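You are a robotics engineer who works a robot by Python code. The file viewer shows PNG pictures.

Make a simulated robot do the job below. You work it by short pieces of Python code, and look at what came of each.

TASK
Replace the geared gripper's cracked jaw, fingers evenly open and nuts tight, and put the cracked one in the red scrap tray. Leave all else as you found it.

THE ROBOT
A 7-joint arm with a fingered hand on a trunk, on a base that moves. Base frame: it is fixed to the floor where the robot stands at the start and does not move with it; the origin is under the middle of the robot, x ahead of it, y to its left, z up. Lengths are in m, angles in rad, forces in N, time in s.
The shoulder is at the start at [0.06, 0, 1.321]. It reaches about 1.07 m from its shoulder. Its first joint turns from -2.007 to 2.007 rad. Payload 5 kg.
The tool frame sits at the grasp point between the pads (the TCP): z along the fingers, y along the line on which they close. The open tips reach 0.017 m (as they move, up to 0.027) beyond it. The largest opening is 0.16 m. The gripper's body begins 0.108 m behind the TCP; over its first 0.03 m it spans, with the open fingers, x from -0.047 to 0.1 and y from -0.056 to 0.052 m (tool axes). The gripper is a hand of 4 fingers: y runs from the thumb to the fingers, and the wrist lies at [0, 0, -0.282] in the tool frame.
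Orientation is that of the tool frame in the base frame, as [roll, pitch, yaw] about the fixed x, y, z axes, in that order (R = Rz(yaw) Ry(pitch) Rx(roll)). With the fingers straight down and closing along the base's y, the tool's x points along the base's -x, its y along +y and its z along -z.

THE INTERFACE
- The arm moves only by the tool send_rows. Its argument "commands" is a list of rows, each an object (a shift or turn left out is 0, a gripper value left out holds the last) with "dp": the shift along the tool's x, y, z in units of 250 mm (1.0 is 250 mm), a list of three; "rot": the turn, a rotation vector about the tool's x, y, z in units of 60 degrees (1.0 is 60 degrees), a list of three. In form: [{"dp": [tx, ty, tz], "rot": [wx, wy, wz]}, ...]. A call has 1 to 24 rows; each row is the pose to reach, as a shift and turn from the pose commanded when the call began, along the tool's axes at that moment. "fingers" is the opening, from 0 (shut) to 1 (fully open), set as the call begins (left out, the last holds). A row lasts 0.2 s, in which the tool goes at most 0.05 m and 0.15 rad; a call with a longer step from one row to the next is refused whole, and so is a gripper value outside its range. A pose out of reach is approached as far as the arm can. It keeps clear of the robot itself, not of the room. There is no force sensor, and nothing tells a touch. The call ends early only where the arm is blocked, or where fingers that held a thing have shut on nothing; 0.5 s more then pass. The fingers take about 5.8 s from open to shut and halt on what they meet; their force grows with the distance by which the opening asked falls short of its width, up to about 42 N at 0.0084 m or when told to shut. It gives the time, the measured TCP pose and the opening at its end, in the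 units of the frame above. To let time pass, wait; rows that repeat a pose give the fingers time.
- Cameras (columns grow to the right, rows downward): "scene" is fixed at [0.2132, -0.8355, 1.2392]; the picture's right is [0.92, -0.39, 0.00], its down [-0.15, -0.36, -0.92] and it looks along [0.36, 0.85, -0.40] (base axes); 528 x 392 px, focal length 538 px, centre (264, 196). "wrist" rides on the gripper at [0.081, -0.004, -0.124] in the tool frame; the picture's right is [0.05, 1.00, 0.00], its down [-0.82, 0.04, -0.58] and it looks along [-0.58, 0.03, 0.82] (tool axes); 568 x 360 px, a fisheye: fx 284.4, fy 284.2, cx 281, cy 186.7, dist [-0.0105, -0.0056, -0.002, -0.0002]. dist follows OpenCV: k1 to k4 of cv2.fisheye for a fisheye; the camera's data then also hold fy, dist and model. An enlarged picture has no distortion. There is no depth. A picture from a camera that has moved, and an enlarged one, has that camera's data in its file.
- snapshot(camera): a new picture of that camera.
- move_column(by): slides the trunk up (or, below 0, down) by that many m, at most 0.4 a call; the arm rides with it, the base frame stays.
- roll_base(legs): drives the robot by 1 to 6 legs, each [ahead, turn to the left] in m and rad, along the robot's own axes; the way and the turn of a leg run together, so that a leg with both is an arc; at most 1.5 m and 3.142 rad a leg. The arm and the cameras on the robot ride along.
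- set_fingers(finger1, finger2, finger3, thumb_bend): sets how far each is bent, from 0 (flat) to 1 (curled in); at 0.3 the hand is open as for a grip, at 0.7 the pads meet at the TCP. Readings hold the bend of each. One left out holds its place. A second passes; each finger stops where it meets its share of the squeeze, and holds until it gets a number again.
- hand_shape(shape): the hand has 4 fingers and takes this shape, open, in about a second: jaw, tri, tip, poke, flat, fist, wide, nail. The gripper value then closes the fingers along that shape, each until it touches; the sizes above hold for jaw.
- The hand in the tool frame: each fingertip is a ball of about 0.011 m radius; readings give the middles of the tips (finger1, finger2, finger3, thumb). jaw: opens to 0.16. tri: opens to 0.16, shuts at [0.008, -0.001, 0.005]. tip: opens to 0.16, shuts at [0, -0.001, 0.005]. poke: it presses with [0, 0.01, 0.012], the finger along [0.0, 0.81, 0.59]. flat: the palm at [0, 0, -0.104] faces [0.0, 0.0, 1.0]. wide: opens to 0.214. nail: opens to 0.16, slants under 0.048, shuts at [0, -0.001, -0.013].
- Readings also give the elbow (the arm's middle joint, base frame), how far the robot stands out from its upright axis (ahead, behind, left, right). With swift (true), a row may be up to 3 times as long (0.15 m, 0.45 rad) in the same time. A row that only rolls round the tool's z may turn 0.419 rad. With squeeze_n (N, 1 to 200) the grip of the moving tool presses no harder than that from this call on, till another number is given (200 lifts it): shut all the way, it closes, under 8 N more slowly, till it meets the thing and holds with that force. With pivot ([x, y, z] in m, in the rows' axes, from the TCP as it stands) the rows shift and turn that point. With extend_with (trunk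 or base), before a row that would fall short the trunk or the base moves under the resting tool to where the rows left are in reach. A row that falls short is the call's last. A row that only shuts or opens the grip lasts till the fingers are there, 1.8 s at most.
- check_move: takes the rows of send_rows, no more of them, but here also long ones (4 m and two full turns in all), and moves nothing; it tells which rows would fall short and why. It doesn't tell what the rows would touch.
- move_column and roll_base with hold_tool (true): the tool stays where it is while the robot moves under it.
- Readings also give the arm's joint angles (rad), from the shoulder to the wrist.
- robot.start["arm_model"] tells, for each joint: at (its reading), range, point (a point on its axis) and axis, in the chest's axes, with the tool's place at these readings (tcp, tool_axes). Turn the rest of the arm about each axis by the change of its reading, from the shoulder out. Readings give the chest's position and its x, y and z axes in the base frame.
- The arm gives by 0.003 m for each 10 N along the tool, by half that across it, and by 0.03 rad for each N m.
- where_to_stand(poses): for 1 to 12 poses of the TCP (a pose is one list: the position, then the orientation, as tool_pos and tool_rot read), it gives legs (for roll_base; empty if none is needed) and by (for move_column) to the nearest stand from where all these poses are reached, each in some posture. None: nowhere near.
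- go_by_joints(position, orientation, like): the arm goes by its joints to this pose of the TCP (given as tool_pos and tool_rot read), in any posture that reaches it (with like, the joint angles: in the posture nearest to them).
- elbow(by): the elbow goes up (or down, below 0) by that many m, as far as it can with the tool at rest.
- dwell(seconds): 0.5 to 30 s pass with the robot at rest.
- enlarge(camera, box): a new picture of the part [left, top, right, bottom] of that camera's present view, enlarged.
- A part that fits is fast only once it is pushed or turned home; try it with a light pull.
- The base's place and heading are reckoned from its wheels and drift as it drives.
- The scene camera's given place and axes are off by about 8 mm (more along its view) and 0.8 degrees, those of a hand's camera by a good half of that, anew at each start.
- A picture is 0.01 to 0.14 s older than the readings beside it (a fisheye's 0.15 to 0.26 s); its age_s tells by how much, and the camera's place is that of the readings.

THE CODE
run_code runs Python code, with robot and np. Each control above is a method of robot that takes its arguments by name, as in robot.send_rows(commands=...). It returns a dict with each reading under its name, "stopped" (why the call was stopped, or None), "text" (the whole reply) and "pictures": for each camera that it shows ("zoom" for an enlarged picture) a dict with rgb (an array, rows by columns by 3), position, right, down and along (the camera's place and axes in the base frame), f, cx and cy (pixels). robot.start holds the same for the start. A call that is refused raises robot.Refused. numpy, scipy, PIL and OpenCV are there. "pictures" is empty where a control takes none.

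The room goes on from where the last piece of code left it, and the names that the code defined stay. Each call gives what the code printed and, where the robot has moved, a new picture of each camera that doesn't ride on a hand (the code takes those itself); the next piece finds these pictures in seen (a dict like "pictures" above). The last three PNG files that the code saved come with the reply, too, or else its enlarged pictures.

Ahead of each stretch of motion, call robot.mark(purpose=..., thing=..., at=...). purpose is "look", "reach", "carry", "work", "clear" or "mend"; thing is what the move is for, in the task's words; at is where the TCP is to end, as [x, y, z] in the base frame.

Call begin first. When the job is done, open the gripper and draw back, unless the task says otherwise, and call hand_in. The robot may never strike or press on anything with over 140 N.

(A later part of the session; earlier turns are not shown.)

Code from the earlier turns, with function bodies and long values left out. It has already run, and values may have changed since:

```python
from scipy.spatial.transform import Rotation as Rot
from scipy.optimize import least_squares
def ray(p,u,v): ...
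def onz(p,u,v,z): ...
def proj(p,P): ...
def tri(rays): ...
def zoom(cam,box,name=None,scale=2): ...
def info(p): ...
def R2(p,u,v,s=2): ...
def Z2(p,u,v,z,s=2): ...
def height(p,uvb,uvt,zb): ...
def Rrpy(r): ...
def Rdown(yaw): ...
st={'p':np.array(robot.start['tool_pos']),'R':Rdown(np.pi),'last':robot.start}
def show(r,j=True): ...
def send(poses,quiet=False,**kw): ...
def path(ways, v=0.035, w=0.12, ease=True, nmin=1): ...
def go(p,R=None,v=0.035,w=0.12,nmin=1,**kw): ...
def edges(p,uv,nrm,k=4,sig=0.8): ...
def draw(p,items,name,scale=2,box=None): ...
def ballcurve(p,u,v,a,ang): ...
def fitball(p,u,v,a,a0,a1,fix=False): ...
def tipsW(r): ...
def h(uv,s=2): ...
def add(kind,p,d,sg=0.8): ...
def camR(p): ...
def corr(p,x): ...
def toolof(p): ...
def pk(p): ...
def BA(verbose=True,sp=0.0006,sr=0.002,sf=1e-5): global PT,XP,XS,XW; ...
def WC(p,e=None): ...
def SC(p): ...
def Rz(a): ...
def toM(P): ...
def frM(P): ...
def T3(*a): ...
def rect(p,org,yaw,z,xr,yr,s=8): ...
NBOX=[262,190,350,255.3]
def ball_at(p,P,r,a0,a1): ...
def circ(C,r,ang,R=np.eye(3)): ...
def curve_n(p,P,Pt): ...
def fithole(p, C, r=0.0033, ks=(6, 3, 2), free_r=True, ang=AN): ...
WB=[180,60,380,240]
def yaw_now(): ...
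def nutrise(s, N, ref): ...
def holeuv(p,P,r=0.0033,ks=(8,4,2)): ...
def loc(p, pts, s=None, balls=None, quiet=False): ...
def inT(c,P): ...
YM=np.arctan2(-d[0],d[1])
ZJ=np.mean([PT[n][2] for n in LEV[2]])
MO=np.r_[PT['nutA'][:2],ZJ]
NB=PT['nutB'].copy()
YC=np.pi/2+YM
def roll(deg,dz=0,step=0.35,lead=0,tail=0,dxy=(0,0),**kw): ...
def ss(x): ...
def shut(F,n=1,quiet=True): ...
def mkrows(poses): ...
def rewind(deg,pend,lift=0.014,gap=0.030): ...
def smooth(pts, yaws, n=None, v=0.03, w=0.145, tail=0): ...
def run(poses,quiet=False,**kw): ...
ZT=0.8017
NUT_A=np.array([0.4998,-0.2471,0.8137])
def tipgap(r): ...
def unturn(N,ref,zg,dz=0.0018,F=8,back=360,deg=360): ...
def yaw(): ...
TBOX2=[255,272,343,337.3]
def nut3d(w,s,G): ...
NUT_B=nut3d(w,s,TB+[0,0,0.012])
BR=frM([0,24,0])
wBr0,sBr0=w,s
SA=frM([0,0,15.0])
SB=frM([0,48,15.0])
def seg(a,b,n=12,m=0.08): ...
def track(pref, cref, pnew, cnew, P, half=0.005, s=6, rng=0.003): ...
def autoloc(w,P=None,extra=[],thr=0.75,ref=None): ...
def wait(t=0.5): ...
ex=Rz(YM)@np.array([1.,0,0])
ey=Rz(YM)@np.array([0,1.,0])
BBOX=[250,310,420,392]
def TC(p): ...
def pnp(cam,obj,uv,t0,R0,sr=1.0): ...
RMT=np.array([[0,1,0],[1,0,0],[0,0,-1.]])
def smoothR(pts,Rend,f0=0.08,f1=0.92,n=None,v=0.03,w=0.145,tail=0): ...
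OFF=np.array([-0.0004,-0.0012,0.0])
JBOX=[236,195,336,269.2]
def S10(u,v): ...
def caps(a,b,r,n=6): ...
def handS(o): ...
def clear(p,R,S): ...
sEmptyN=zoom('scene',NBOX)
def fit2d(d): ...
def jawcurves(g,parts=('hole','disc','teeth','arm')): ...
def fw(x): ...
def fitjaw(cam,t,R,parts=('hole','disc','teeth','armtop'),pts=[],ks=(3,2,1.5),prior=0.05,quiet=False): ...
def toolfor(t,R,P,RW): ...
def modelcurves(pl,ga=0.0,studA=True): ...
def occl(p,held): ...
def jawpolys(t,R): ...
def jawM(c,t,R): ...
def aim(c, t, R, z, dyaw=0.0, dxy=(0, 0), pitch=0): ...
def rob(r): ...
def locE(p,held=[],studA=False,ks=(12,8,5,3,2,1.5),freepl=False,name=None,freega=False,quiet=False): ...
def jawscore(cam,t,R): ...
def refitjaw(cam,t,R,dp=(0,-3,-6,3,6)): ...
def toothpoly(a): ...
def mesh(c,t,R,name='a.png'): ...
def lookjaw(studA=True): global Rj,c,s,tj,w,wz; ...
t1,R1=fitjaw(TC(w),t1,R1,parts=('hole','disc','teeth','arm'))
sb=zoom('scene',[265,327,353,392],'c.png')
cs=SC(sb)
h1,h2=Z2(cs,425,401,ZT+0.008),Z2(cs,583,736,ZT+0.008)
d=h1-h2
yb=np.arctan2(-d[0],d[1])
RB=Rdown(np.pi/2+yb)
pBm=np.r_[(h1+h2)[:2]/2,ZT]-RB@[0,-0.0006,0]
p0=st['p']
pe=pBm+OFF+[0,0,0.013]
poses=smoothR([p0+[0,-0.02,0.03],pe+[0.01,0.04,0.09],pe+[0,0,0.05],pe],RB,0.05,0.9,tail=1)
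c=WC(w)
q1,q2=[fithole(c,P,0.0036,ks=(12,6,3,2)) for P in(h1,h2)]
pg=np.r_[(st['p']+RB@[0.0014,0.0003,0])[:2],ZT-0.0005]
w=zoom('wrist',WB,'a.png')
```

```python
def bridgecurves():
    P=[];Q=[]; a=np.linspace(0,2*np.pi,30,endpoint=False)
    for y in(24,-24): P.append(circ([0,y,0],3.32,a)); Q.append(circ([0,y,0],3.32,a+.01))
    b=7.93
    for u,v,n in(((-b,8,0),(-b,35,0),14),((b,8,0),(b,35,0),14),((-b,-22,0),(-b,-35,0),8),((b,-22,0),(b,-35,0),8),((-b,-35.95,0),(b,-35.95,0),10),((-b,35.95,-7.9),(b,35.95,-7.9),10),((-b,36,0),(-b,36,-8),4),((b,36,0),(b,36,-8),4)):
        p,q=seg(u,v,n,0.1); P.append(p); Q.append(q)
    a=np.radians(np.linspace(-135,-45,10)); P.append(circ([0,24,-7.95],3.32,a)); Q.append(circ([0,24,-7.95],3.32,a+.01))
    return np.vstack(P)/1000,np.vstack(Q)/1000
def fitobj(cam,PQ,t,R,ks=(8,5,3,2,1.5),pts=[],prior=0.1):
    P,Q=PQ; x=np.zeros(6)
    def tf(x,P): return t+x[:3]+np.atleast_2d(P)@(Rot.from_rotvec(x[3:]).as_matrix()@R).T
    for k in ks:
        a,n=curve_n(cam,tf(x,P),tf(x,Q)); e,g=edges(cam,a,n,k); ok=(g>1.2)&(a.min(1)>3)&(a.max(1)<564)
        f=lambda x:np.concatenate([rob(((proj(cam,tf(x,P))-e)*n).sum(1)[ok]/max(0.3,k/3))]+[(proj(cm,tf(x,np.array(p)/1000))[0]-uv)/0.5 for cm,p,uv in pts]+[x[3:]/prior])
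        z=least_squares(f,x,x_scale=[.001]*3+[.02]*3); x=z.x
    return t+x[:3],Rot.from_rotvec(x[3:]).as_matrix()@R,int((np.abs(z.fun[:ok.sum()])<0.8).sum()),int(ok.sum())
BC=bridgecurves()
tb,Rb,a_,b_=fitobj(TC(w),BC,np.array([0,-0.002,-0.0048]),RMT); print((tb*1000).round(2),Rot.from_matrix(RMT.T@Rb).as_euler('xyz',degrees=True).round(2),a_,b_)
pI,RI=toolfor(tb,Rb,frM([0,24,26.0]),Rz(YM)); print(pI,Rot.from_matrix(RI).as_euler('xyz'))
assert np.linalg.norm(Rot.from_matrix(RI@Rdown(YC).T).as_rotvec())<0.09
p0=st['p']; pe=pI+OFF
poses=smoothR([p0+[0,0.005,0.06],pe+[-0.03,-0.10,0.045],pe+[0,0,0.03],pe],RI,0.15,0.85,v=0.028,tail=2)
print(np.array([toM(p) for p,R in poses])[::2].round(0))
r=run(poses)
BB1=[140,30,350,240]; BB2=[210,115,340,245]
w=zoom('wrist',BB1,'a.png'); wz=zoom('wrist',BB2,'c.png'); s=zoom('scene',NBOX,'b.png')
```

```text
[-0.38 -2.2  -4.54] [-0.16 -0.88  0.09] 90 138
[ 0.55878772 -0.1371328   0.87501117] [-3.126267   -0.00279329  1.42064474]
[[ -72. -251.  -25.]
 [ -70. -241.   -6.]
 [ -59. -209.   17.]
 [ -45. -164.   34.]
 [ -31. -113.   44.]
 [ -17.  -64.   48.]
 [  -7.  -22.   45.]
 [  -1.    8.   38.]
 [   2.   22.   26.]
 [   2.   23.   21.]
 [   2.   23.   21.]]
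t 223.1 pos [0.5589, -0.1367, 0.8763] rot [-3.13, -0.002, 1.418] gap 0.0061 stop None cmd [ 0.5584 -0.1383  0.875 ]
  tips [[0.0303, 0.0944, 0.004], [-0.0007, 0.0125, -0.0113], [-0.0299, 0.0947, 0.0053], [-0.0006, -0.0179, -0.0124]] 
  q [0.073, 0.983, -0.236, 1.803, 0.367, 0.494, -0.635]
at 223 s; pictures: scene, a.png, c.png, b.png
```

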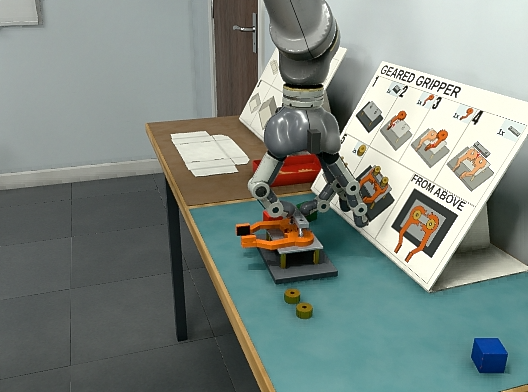

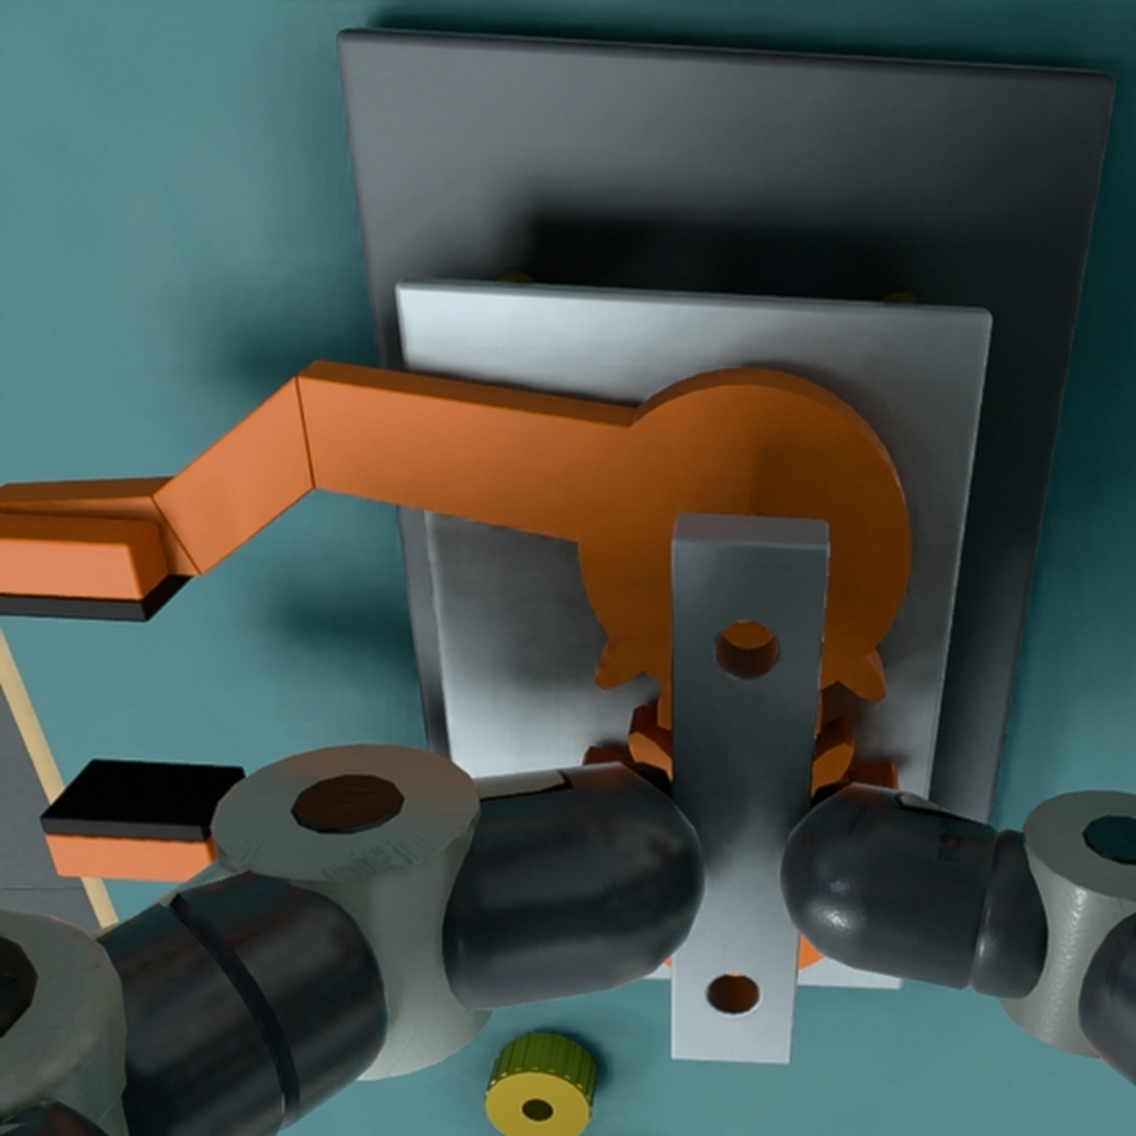

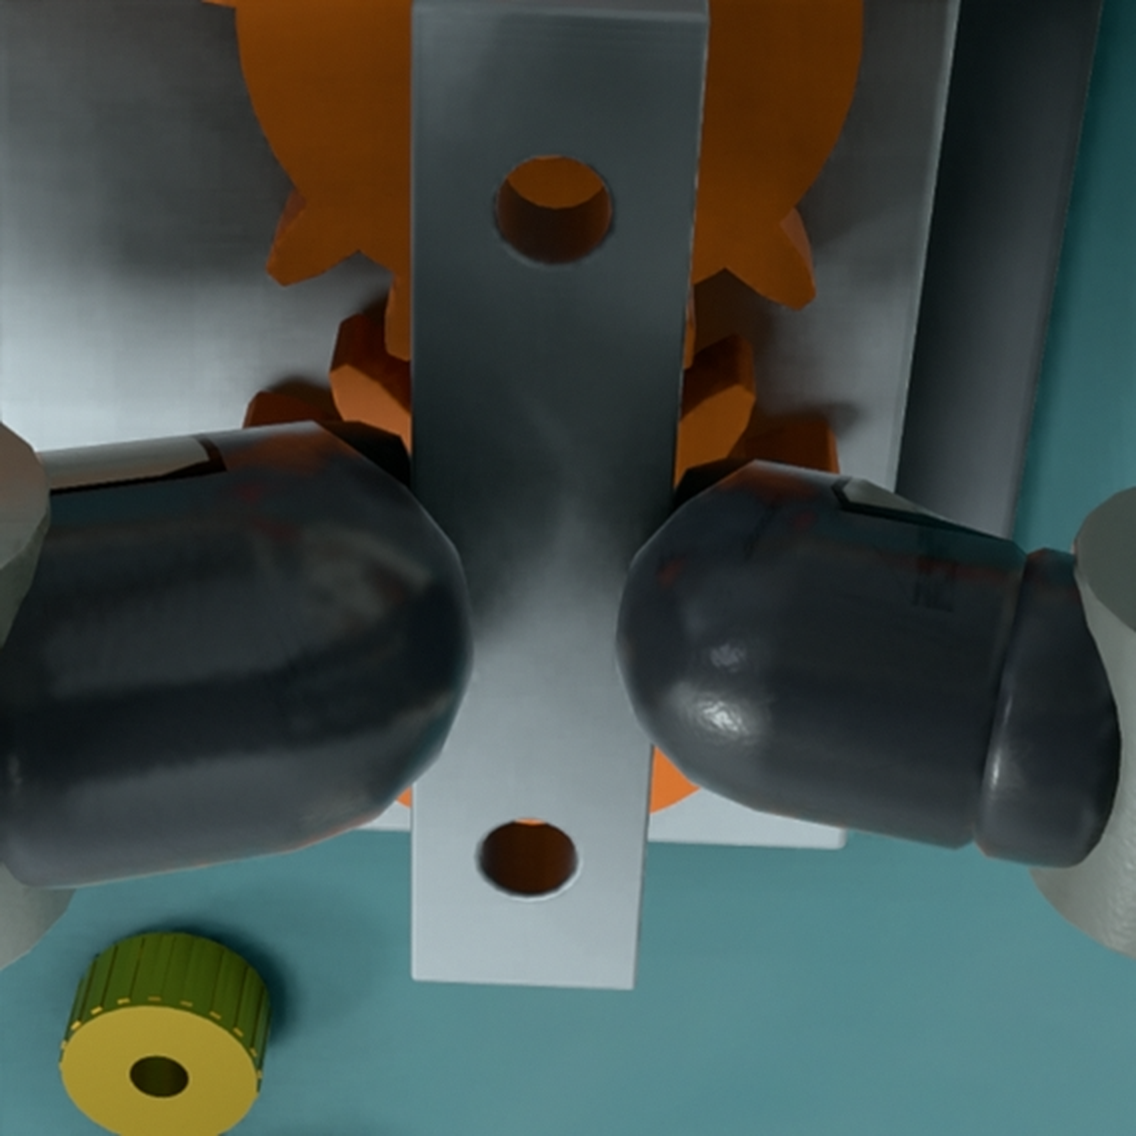

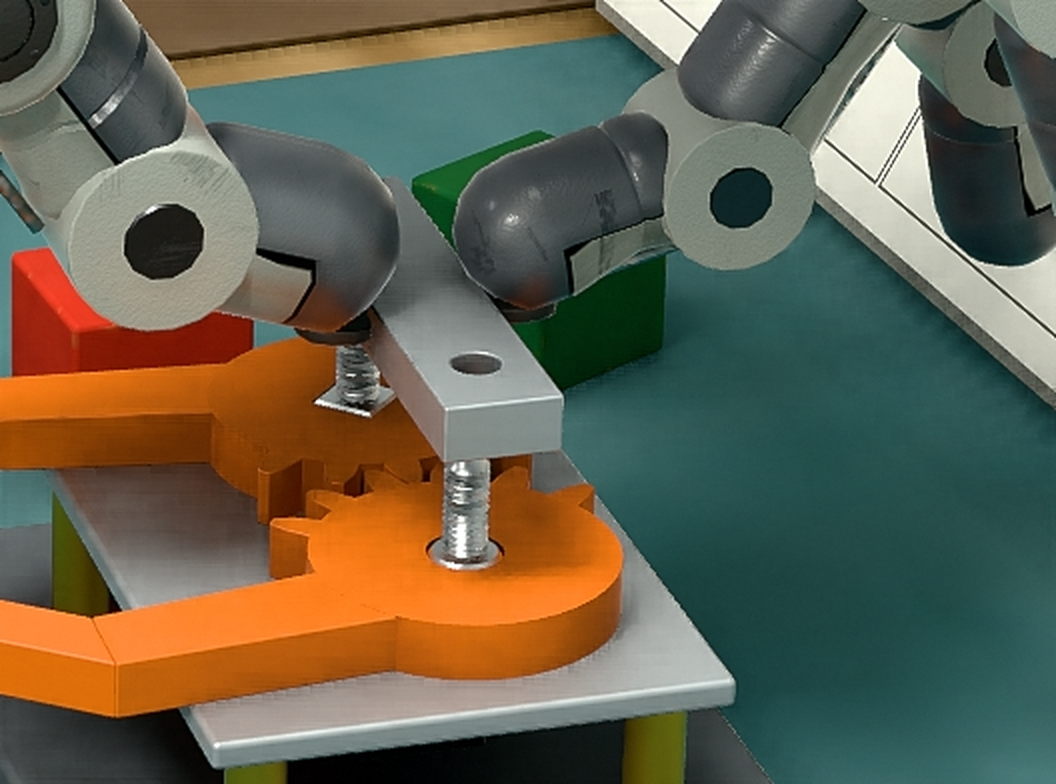

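```python
CAMM=None
_mc=modelcurves
def modelcurves(pl,ga=0.0,studA=True):
    P,Q,Wt=_mc(pl,ga,studA)
    if CAMM is not None:
        for i,out in enumerate((CAMM[0]<-42,CAMM[0]>28,CAMM[1]<-28,CAMM[1]>76)):
            sl=slice(len(P)-120+30*i,len(P)-90+30*i); P[sl,2]=Q[sl,2]=ZJ+(-0.0116 if out else -0.0083)
    return P,Q,Wt
def fit2(views,t,R,ks=(6,4,2,1.5),prior=0.1):
    x=np.zeros(6)
    def tf(x,P): return t+x[:3]+np.atleast_2d(P)@(Rot.from_rotvec(x[3:]).as_matrix()@R).T
    for k in ks:
        D=[]
        for cam,(P,Q) in views:
            a,n=curve_n(cam,tf(x,P),tf(x,Q)); e,g=edges(cam,a,n,k); ok=(g>1.2)&(a.min(1)>3)&(a[:,0]<cam['rgb'].shape[1]-4)&(a[:,1]<cam['rgb'].shape[0]-4); D.append((cam,P[ok],e[ok],n[ok]))
        f=lambda x:np.concatenate([rob(((proj(cam,tf(x,P))-e)*n).sum(1)/max(0.3,k/3)) for cam,P,e,n in D]+[x[3:]/prior])
        z=least_squares(f,x,x_scale=[.001]*3+[.02]*3); x=z.x
    return t+x[:3],Rot.from_rotvec(x[3:]).as_matrix()@R,int((np.abs(z.fun[:-3])<0.8).sum()),len(z.fun)-3
a=np.linspace(0,2*np.pi,30,endpoint=False); P_=[circ([0,-24,0],3.32,a)];Q_=[circ([0,-24,0],3.32,a+.01)]
for u,v,n in(((-7.93,-36,-7.9),(7.93,-36,-7.9),10),((7.93,-36,0),(7.93,-36,-8),6),((7.93,-36,0),(7.93,-8,0),10),((-7.93,-36,-7.9),(-7.93,-12,-7.9),10)):
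    p,q=seg(u,v,n,0.1); P_.append(p); Q_.append(q)
BCS=(np.vstack(P_)/1000,np.vstack(Q_)/1000)
def bpolys(t,R): return [t+np.array([[x,y,z] for x in(-8,8) for y in(-36,36) for z in(0,-8)])/1000@R.T]
def lookbridge(new=True):
    global w,wz,s,c,tb,Rb,CAMM
    if new: w=zoom('wrist',BB1); wz=zoom('wrist',BB2,'c.png'); s=zoom('scene',NBOX,'b.png')
    CAMM=toM(w['position']); c=locE(w,bpolys(tb,Rb),freega=True)
    t,R,a_,b_=fit2([(WC(w),BC),(WC(wz),BC),(SC(s),BCS)],c['t']+c['R']@tb,c['R']@Rb); tb,Rb=c['R'].T@(t-c['t']),c['R'].T@R
    print('in hand',(tb*1000).round(2),Rot.from_matrix(RMT.T@Rb).as_euler('xyz',degrees=True).round(2),a_,b_)
    print('hole bottoms: A',toM(t+R@[0,-0.024,-0.008]).round(2),'B',(toM(t+R@[0,0.024,-0.008])-[0,48,0]).round(2),'rpy',Rot.from_matrix(Rz(YM).T@R).as_euler('xyz',degrees=True).round(2))
# where the same method puts the studs, from the earlier view in this direction
CAMM=toM(wBr0['position']); keep=st['p']; st['p']=np.array([0.5559,-0.1382,0.8886]); cc=WC(wBr0)
cc=locE(wBr0,bpolys(cc['R'].T@(frM([0,24,8.4])-cc['t']),RMT),freega=True); st['p']=keep
for S in(SA,SB):
    a=fithole(cc,S,0.002,ks=(2,1.5))[0]; b=fithole(SC(sEmptyN),S,0.002,ks=(2,1.5))[0]
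    print('stud top',toM(tri([ray(cc,*proj(cc,a)[0]),ray(SC(sEmptyN),*proj(SC(sEmptyN),b)[0])])[0]).round(2))
lookbridge(False)
```

```text
tool-cmd [1.   1.2  0.36] e [ 0.0015 -0.0009 -0.0002 -0.0001 -0.0013  0.0018] inliers 182 / 202 ga 0.28
stud top [ 0.14  0.09 14.37]
stud top [ 0.02 48.06 14.43]
tool-cmd [1.48 1.08 0.79] e [ 0.0008 -0.0006 -0.0013 -0.0003 -0.0013  0.0013] inliers 178 / 191 ga 0.2
in hand [-0.1  -2.21 -4.98] [0.23 0.5  0.  ] 187 316
hole bottoms: A [ 0.81  0.38 19.1 ] B [ 0.99  0.38 19.34] rpy [ 0.29  1.18 -0.21]
at 223 s; pictures: none, as the robot has not moved
```

```python
SA=frM([0,0,14.4]); SB=frM([0,48,14.4])
p1,R1=aim(c,tb,Rb,23.7,0,(0.3,24.05))
r=send([((st['p']+p1)/2,R1),(p1,R1),(p1,R1),(p1,R1)])
lookbridge()
```

```text
t 224.0 pos [0.5581, -0.1363, 0.8738] rot [3.136, 0.001, 1.429] gap 0.0061 stop None cmd [ 0.5577 -0.1385  0.8715]
  tips [[0.0303, 0.0944, 0.004], [-0.0007, 0.0125, -0.0113], [-0.0299, 0.0947, 0.0053], [-0.0006, -0.0179, -0.0124]] 
  q [0.084, 0.983, -0.22, 1.819, 0.382, 0.45, -0.641]
tool-cmd [ 1.01  1.04 -0.16] e [ 0.0005 -0.0004 -0.0009  0.     -0.0011  0.0004] inliers 182 / 200 ga 0.16
in hand [-0.08 -2.21 -4.98] [ 0.19  1.11 -0.04] 165 290
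hole bottoms: A [-0.19 -0.06 14.76] B [-0.33 -0.06 14.76] rpy [0.   0.89 0.17]
at 224 s; pictures: scene, c.png, b.png
```

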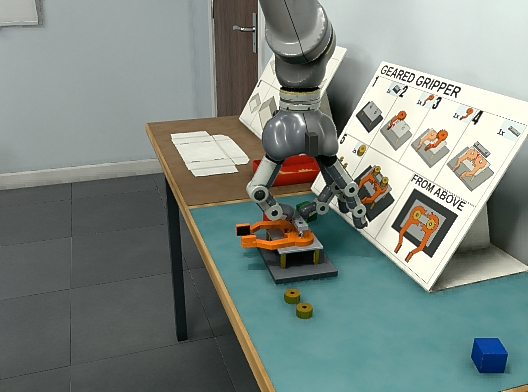

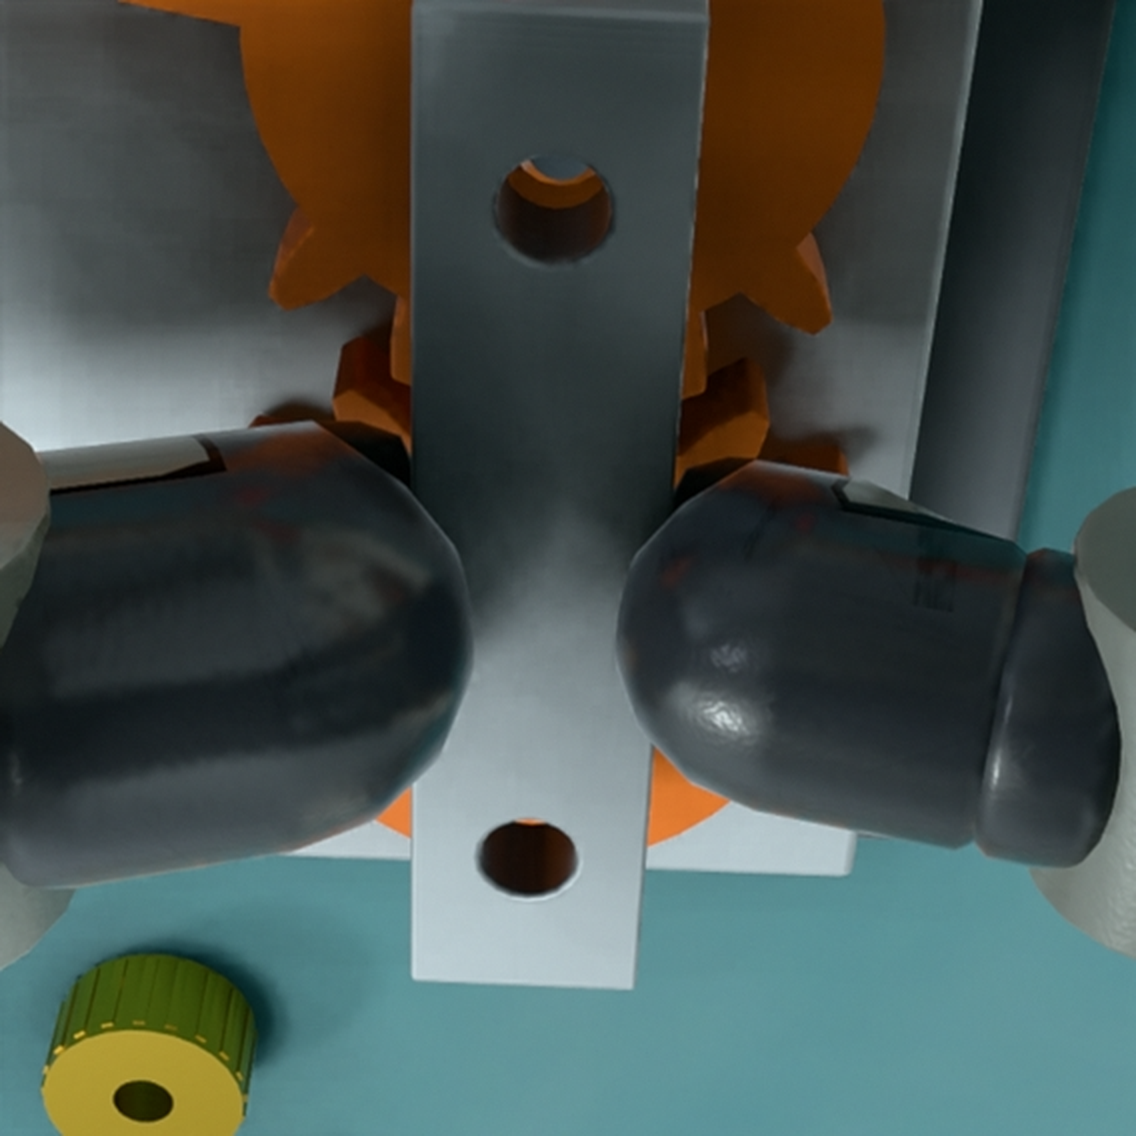

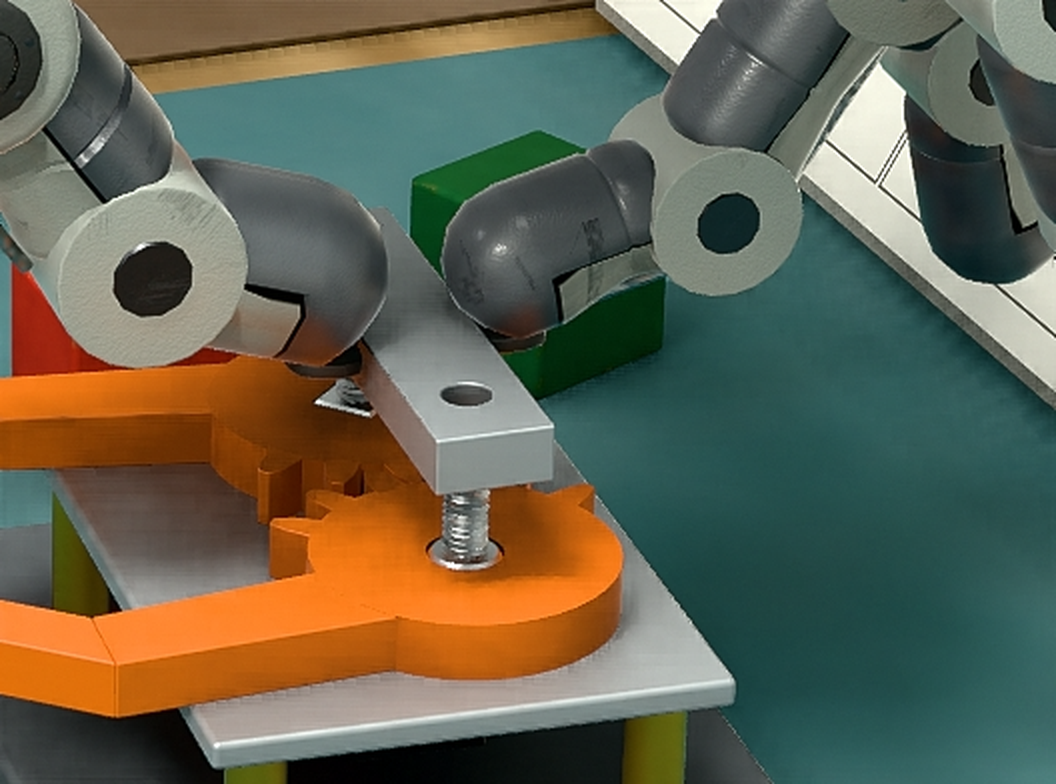

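```python
p1=st['p']+ex*0.0003+ey*0.0001
r=send([(p1-[0,0,z],st['R']) for z in(0.0007,0.0015,0.0025,0.0035,0.0042,0.0042,0.0042)])
lookbridge()
```

```text
t 225.5 pos [0.5584, -0.1379, 0.8686] rot [3.136, 0.001, 1.429] gap 0.0061 stop None cmd [ 0.558  -0.1385  0.8673]
  tips [[0.0303, 0.0944, 0.004], [-0.0007, 0.0125, -0.0113], [-0.0299, 0.0947, 0.0053], [-0.0006, -0.0179, -0.0124]] 
  q [0.087, 0.993, -0.216, 1.813, 0.384, 0.443, -0.641]
tool-cmd [ 0.5   1.17 -0.63] e [ 0.0007 -0.0006 -0.0004  0.     -0.0009  0.0011] inliers 189 / 210 ga 0.23
in hand [-0.06 -2.18 -4.84] [ 0.13  0.81 -0.02] 173 294
hole bottoms: A [-0.31  0.12  9.98] B [-0.52  0.12  9.94] rpy [-0.05  0.53  0.24]
at 226 s; pictures: scene, c.png, b.png
```

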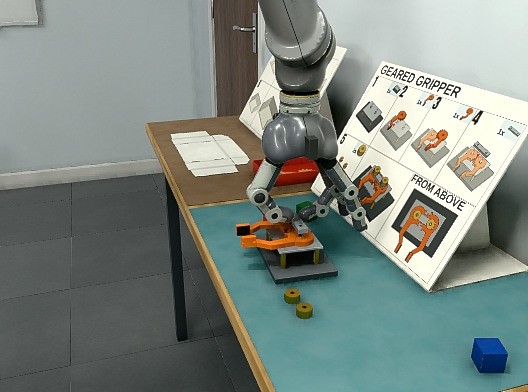

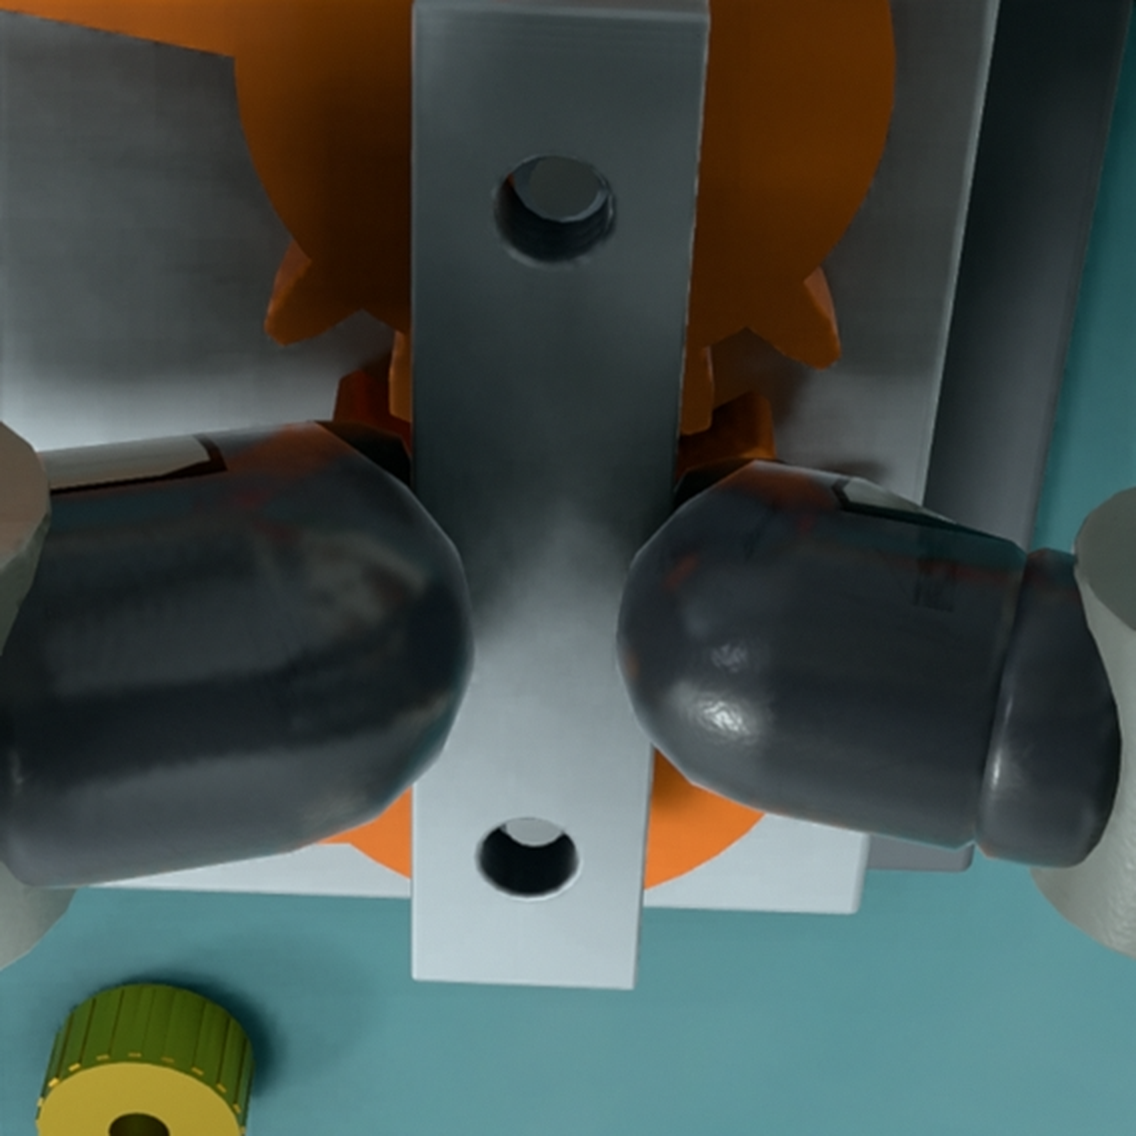

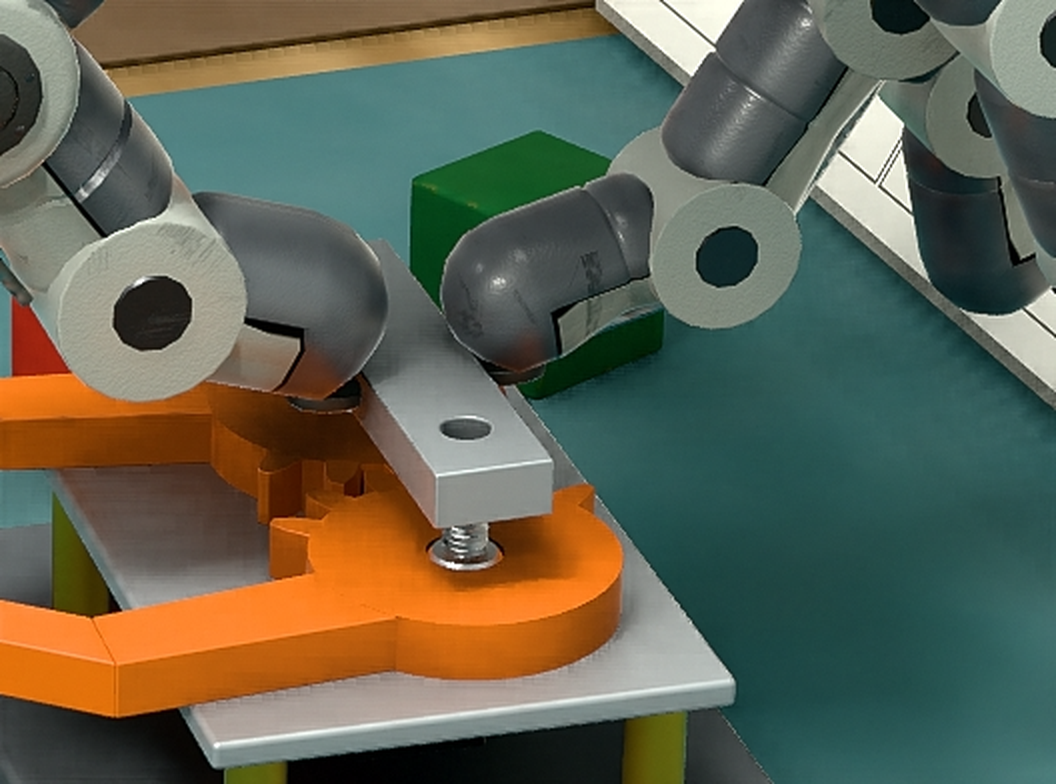

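```python
p1=st['p']+ex*0.0004
r=send([(p1-[0,0,z],st['R']) for z in(0.0015,0.004,0.007,0.009,0.0102,0.0106,0.0106)])
lookbridge()
zA=toM(c['t']+c['R']@(tb+Rb@[0,-0.024,-0.008]))[2]; zB=toM(c['t']+c['R']@(tb+Rb@[0,0.024,-0.008]))[2]
if max(zA,zB)<1.2:
    robot.mark(purpose='clear',thing='bridge',at=(st['p']+[0,0,0.025]).tolist())
    r=send([(st['p'],st['R'])]*2+[(st['p']+[0,0,z],st['R']) for z in(0.003,0.010,0.019,0.025,0.025)],fingers=0.031/0.16)
    w=zoom('wrist',BB1,'a.png'); s=zoom('scene',NBOX,'b.png'); sN=zoom('scene',TBOX2,'c.png',1)
```

```text
t 227.0 pos [0.5586, -0.1368, 0.8583] rot [3.136, 0.001, 1.428] gap 0.0061 stop None cmd [ 0.5584 -0.1385  0.8567]
  tips [[0.0303, 0.0944, 0.004], [-0.0007, 0.0125, -0.0113], [-0.0299, 0.0947, 0.0053], [-0.0006, -0.0179, -0.0124]] 
  q [0.094, 1.016, -0.208, 1.801, 0.391, 0.429, -0.639]
tool-cmd [0.03 1.21 0.6 ] e [-0.0004 -0.0005 -0.0013 -0.0002 -0.001   0.0009] inliers 181 / 190 ga 0.19
in hand [-0.06 -2.09 -5.14] [0.98 1.39 0.01] 147 245
hole bottoms: A [-0.38  0.2   0.54] B [-0.58  0.2   1.21] rpy [0.8  1.03 0.26]
at 227 s; pictures: scene, c.png, b.png
```

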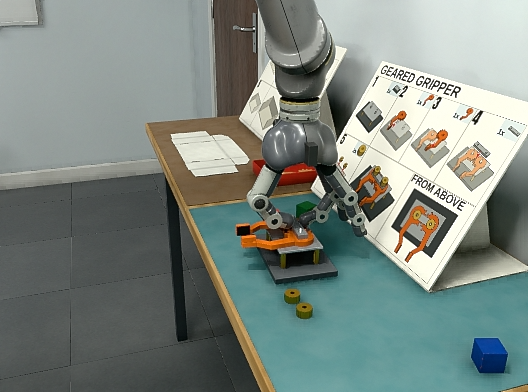

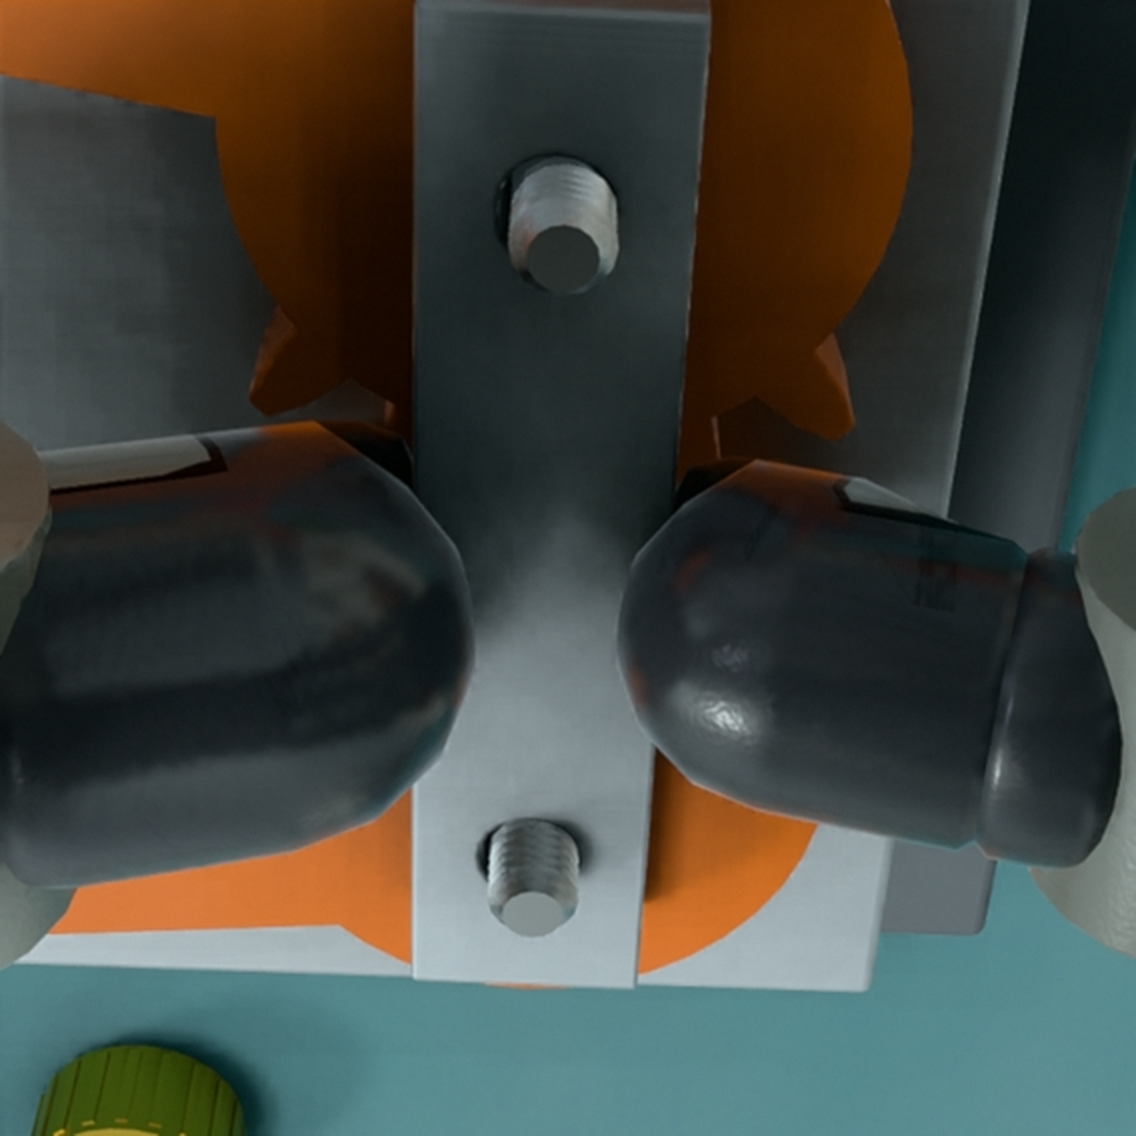

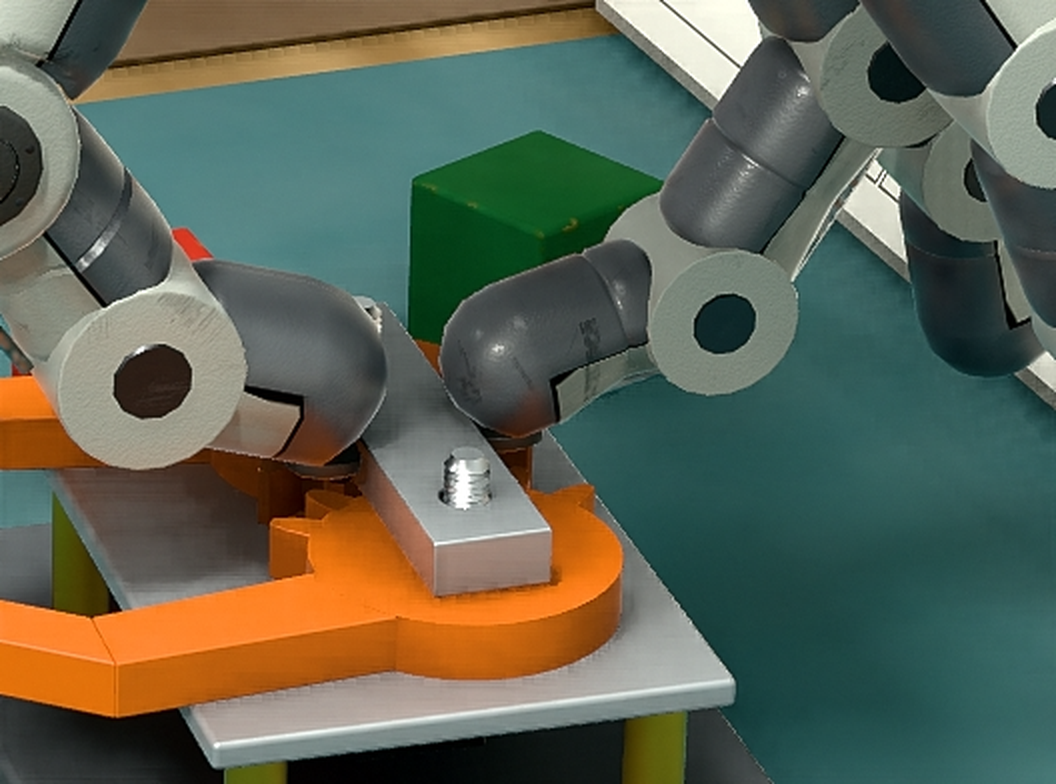

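```python
robot.mark(purpose='clear',thing='bridge',at=(st['p']+[0,0,0.045]).tolist())
r=send([(st['p'],st['R'])]*2+[(st['p']+d,st['R']) for d in([0,0,0.003],[0,0,0.012],[0,0,0.026],[-0.002,-0.005,0.040],[-0.004,-0.01,0.046])],fingers=0.026/0.16)
r=robot.hand_shape(shape='tip'); st['last']=r
w=zoom('wrist',BB1,'a.png',1); s=zoom('scene',NBOX,'b.png'); sN=zoom('scene',TBOX2)
NUT_A,NUT_B=[fithole(SC(sN),np.r_[N[:2],0.8137])[0] for N in(NUT_A,NUT_B)]; print(NUT_A,NUT_B)
assert np.linalg.norm(NUT_B[:2]-[0.4981,-0.2845])<0.001
RN=Rdown(YC)
robot.mark(purpose='reach',thing='far nut',at=(NUT_B+[0,0,0.006]).tolist())
p0=st['p']; pe=NUT_B+OFF+[0,0,0.011]
poses=smoothR([p0+[-0.02,-0.05,0.01],pe+[0,0,0.08],pe+[0,0,0.04],pe],RN,0.05,0.9,n=23,tail=1)
r=run(poses,fingers=0.031/0.16)
w=zoom('wrist',WB,'c.png',1); s=zoom('scene',TBOX2)
Q=nut3d(w,s,NUT_B)
```

```text
t 229.8 pos [0.5552, -0.1484, 0.9027] rot [3.134, 0.002, 1.426] gap 0.0253 stop None cmd [ 0.5544 -0.1485  0.9027]
  tips [[0.03, 0.124, -0.0148], [0.0014, 0.0229, -0.0114], [-0.0296, 0.1212, -0.0106], [-0.0005, -0.0267, -0.0143]] 
  q [0.089, 0.915, -0.239, 1.852, 0.346, 0.492, -0.651]
[ 0.49817555 -0.24623863  0.8137    ] [ 0.4981282  -0.28453671  0.8137    ]
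t 235.7 pos [0.4975, -0.2834, 0.8241] rot [3.14, -0.001, 1.421] gap 0.0319 stop None cmd [ 0.4977 -0.2857  0.8247]
  tips [[0.0302, 0.1241, -0.0155], [-0.0001, 0.0261, 0.0066], [-0.0303, 0.1217, -0.0135], [-0.0003, -0.0291, 0.0039]] 
  q [0.436, 1.093, -0.168, 1.74, 0.351, 0.4, -0.894]
r 3.25 3.27 P [ 0.4987 -0.2834  0.8128] miss 0.11 in tool [ 0.67  1.02 11.8 ]
at 236 s; pictures: scene, a.png, b.png, c.png
```

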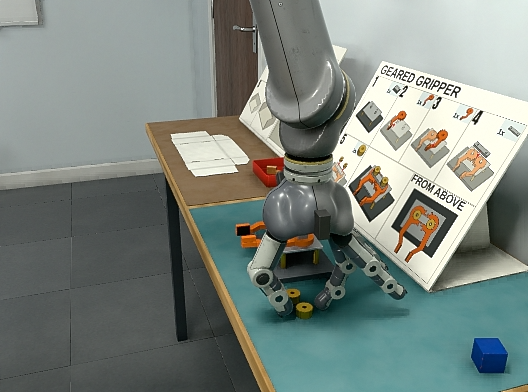

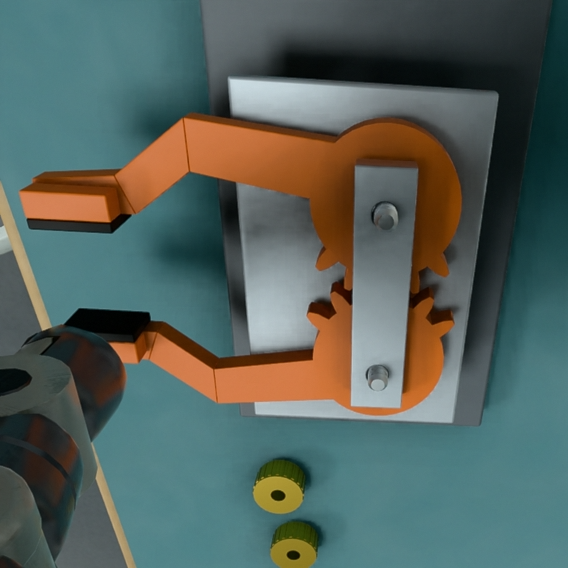

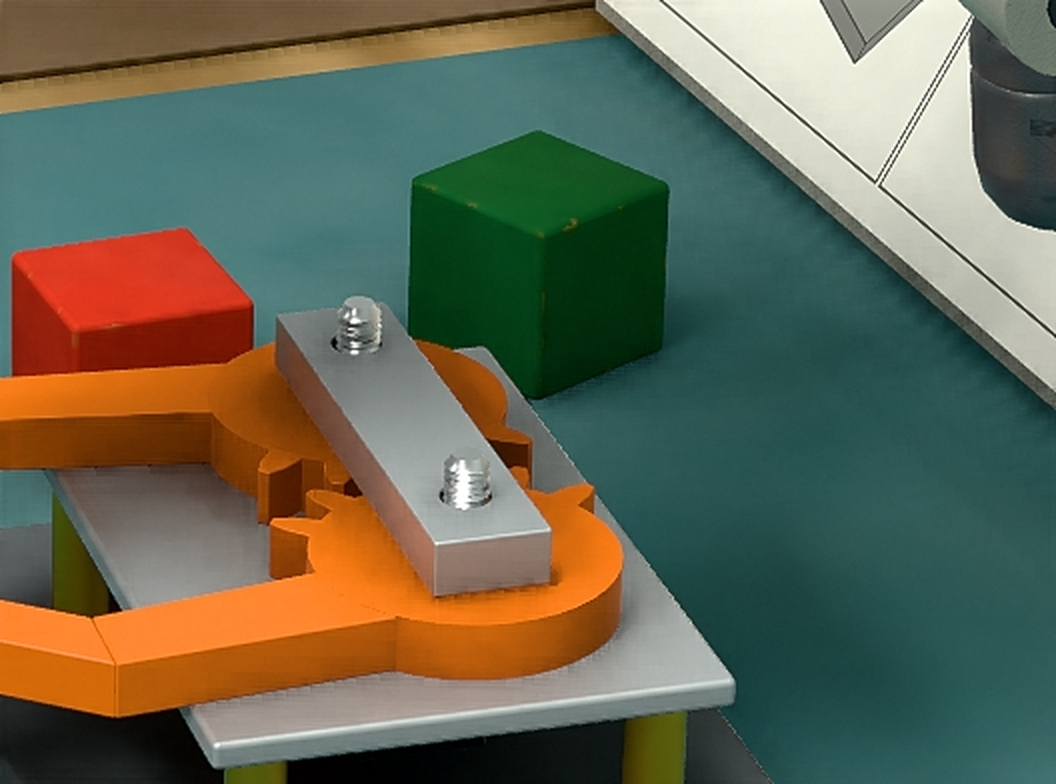

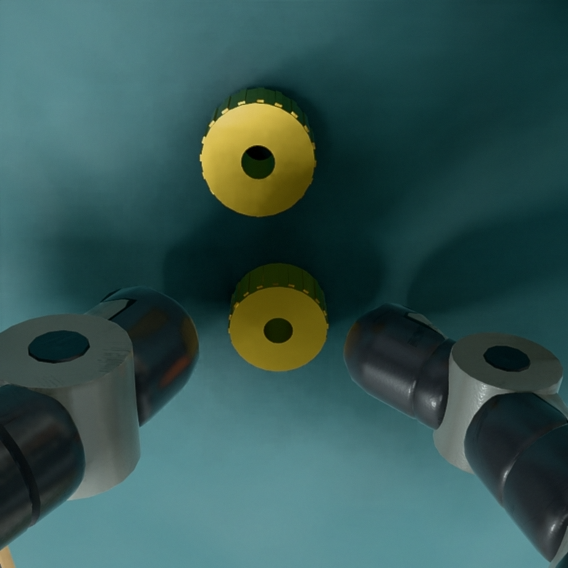

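```python
pg=st['p']+RN@[0.0004,0.0013,0.0060]
r=send(path([(pg,RN)],v=0.003))
r=shut(8,quiet=False)
w=zoom('wrist',WB,'c.png',1); s=zoom('scene',TBOX2); Q=nut3d(w,s,NUT_B)
robot.mark(purpose='carry',thing='far nut',at=(NB+[0,0,0.011]).tolist())
r=send([(pg+[0,0,z],RN) for z in(0.002,0.007,0.013,0.016,0.016)])
NW=[225,130,330,235]
w=zoom('wrist',NW,'a.png'); s=zoom('scene',TBOX2,'b.png'); Q=nut3d(w,s,Q+[0,0,0.015])
```

```text
t 236.9 pos [0.4982, -0.2847, 0.8206] rot [3.14, 0.001, 1.423] gap 0.0319 stop None cmd [ 0.4991 -0.2855  0.8187]
  tips [[0.0302, 0.1241, -0.0155], [-0.0001, 0.0261, 0.0066], [-0.0303, 0.1217, -0.0135], [-0.0003, -0.0291, 0.0039]] 
  q [0.435, 1.105, -0.168, 1.73, 0.353, 0.398, -0.892]
t 238.4 pos [0.4977, -0.2848, 0.8206] rot [-3.14, 0.002, 1.423] gap 0.0167 stop None cmd [ 0.4991 -0.2855  0.8187]
  tips [[0.0293, 0.1132, -0.0058], [-0.0001, 0.0173, 0.0059], [-0.0304, 0.1116, -0.0042], [-0.0003, -0.0221, 0.0042]] 
  q [0.433, 1.105, -0.169, 1.728, 0.351, 0.401, -0.89]
r 3.3 3.28 P [ 0.4962 -0.2838  0.8136] miss 0.59 in tool [-0.7  -1.67  6.75]
t 239.6 pos [0.4979, -0.2839, 0.8362] rot [3.141, 0.003, 1.42] gap 0.0167 stop None cmd [ 0.4991 -0.2855  0.8347]
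  tips [[0.0299, 0.0949, 0.004], [-0.0001, 0.0173, 0.0059], [-0.0293, 0.1006, 0.0014], [-0.0003, -0.0221, 0.0042]] 
  q [0.431, 1.07, -0.173, 1.752, 0.342, 0.414, -0.892]
r 3.33 3.3 P [ 0.4963 -0.2847  0.8292] miss 0.11 in tool [-0.02 -1.74  5.77]
at 240 s; pictures: scene, c.png, a.png, b.png
```

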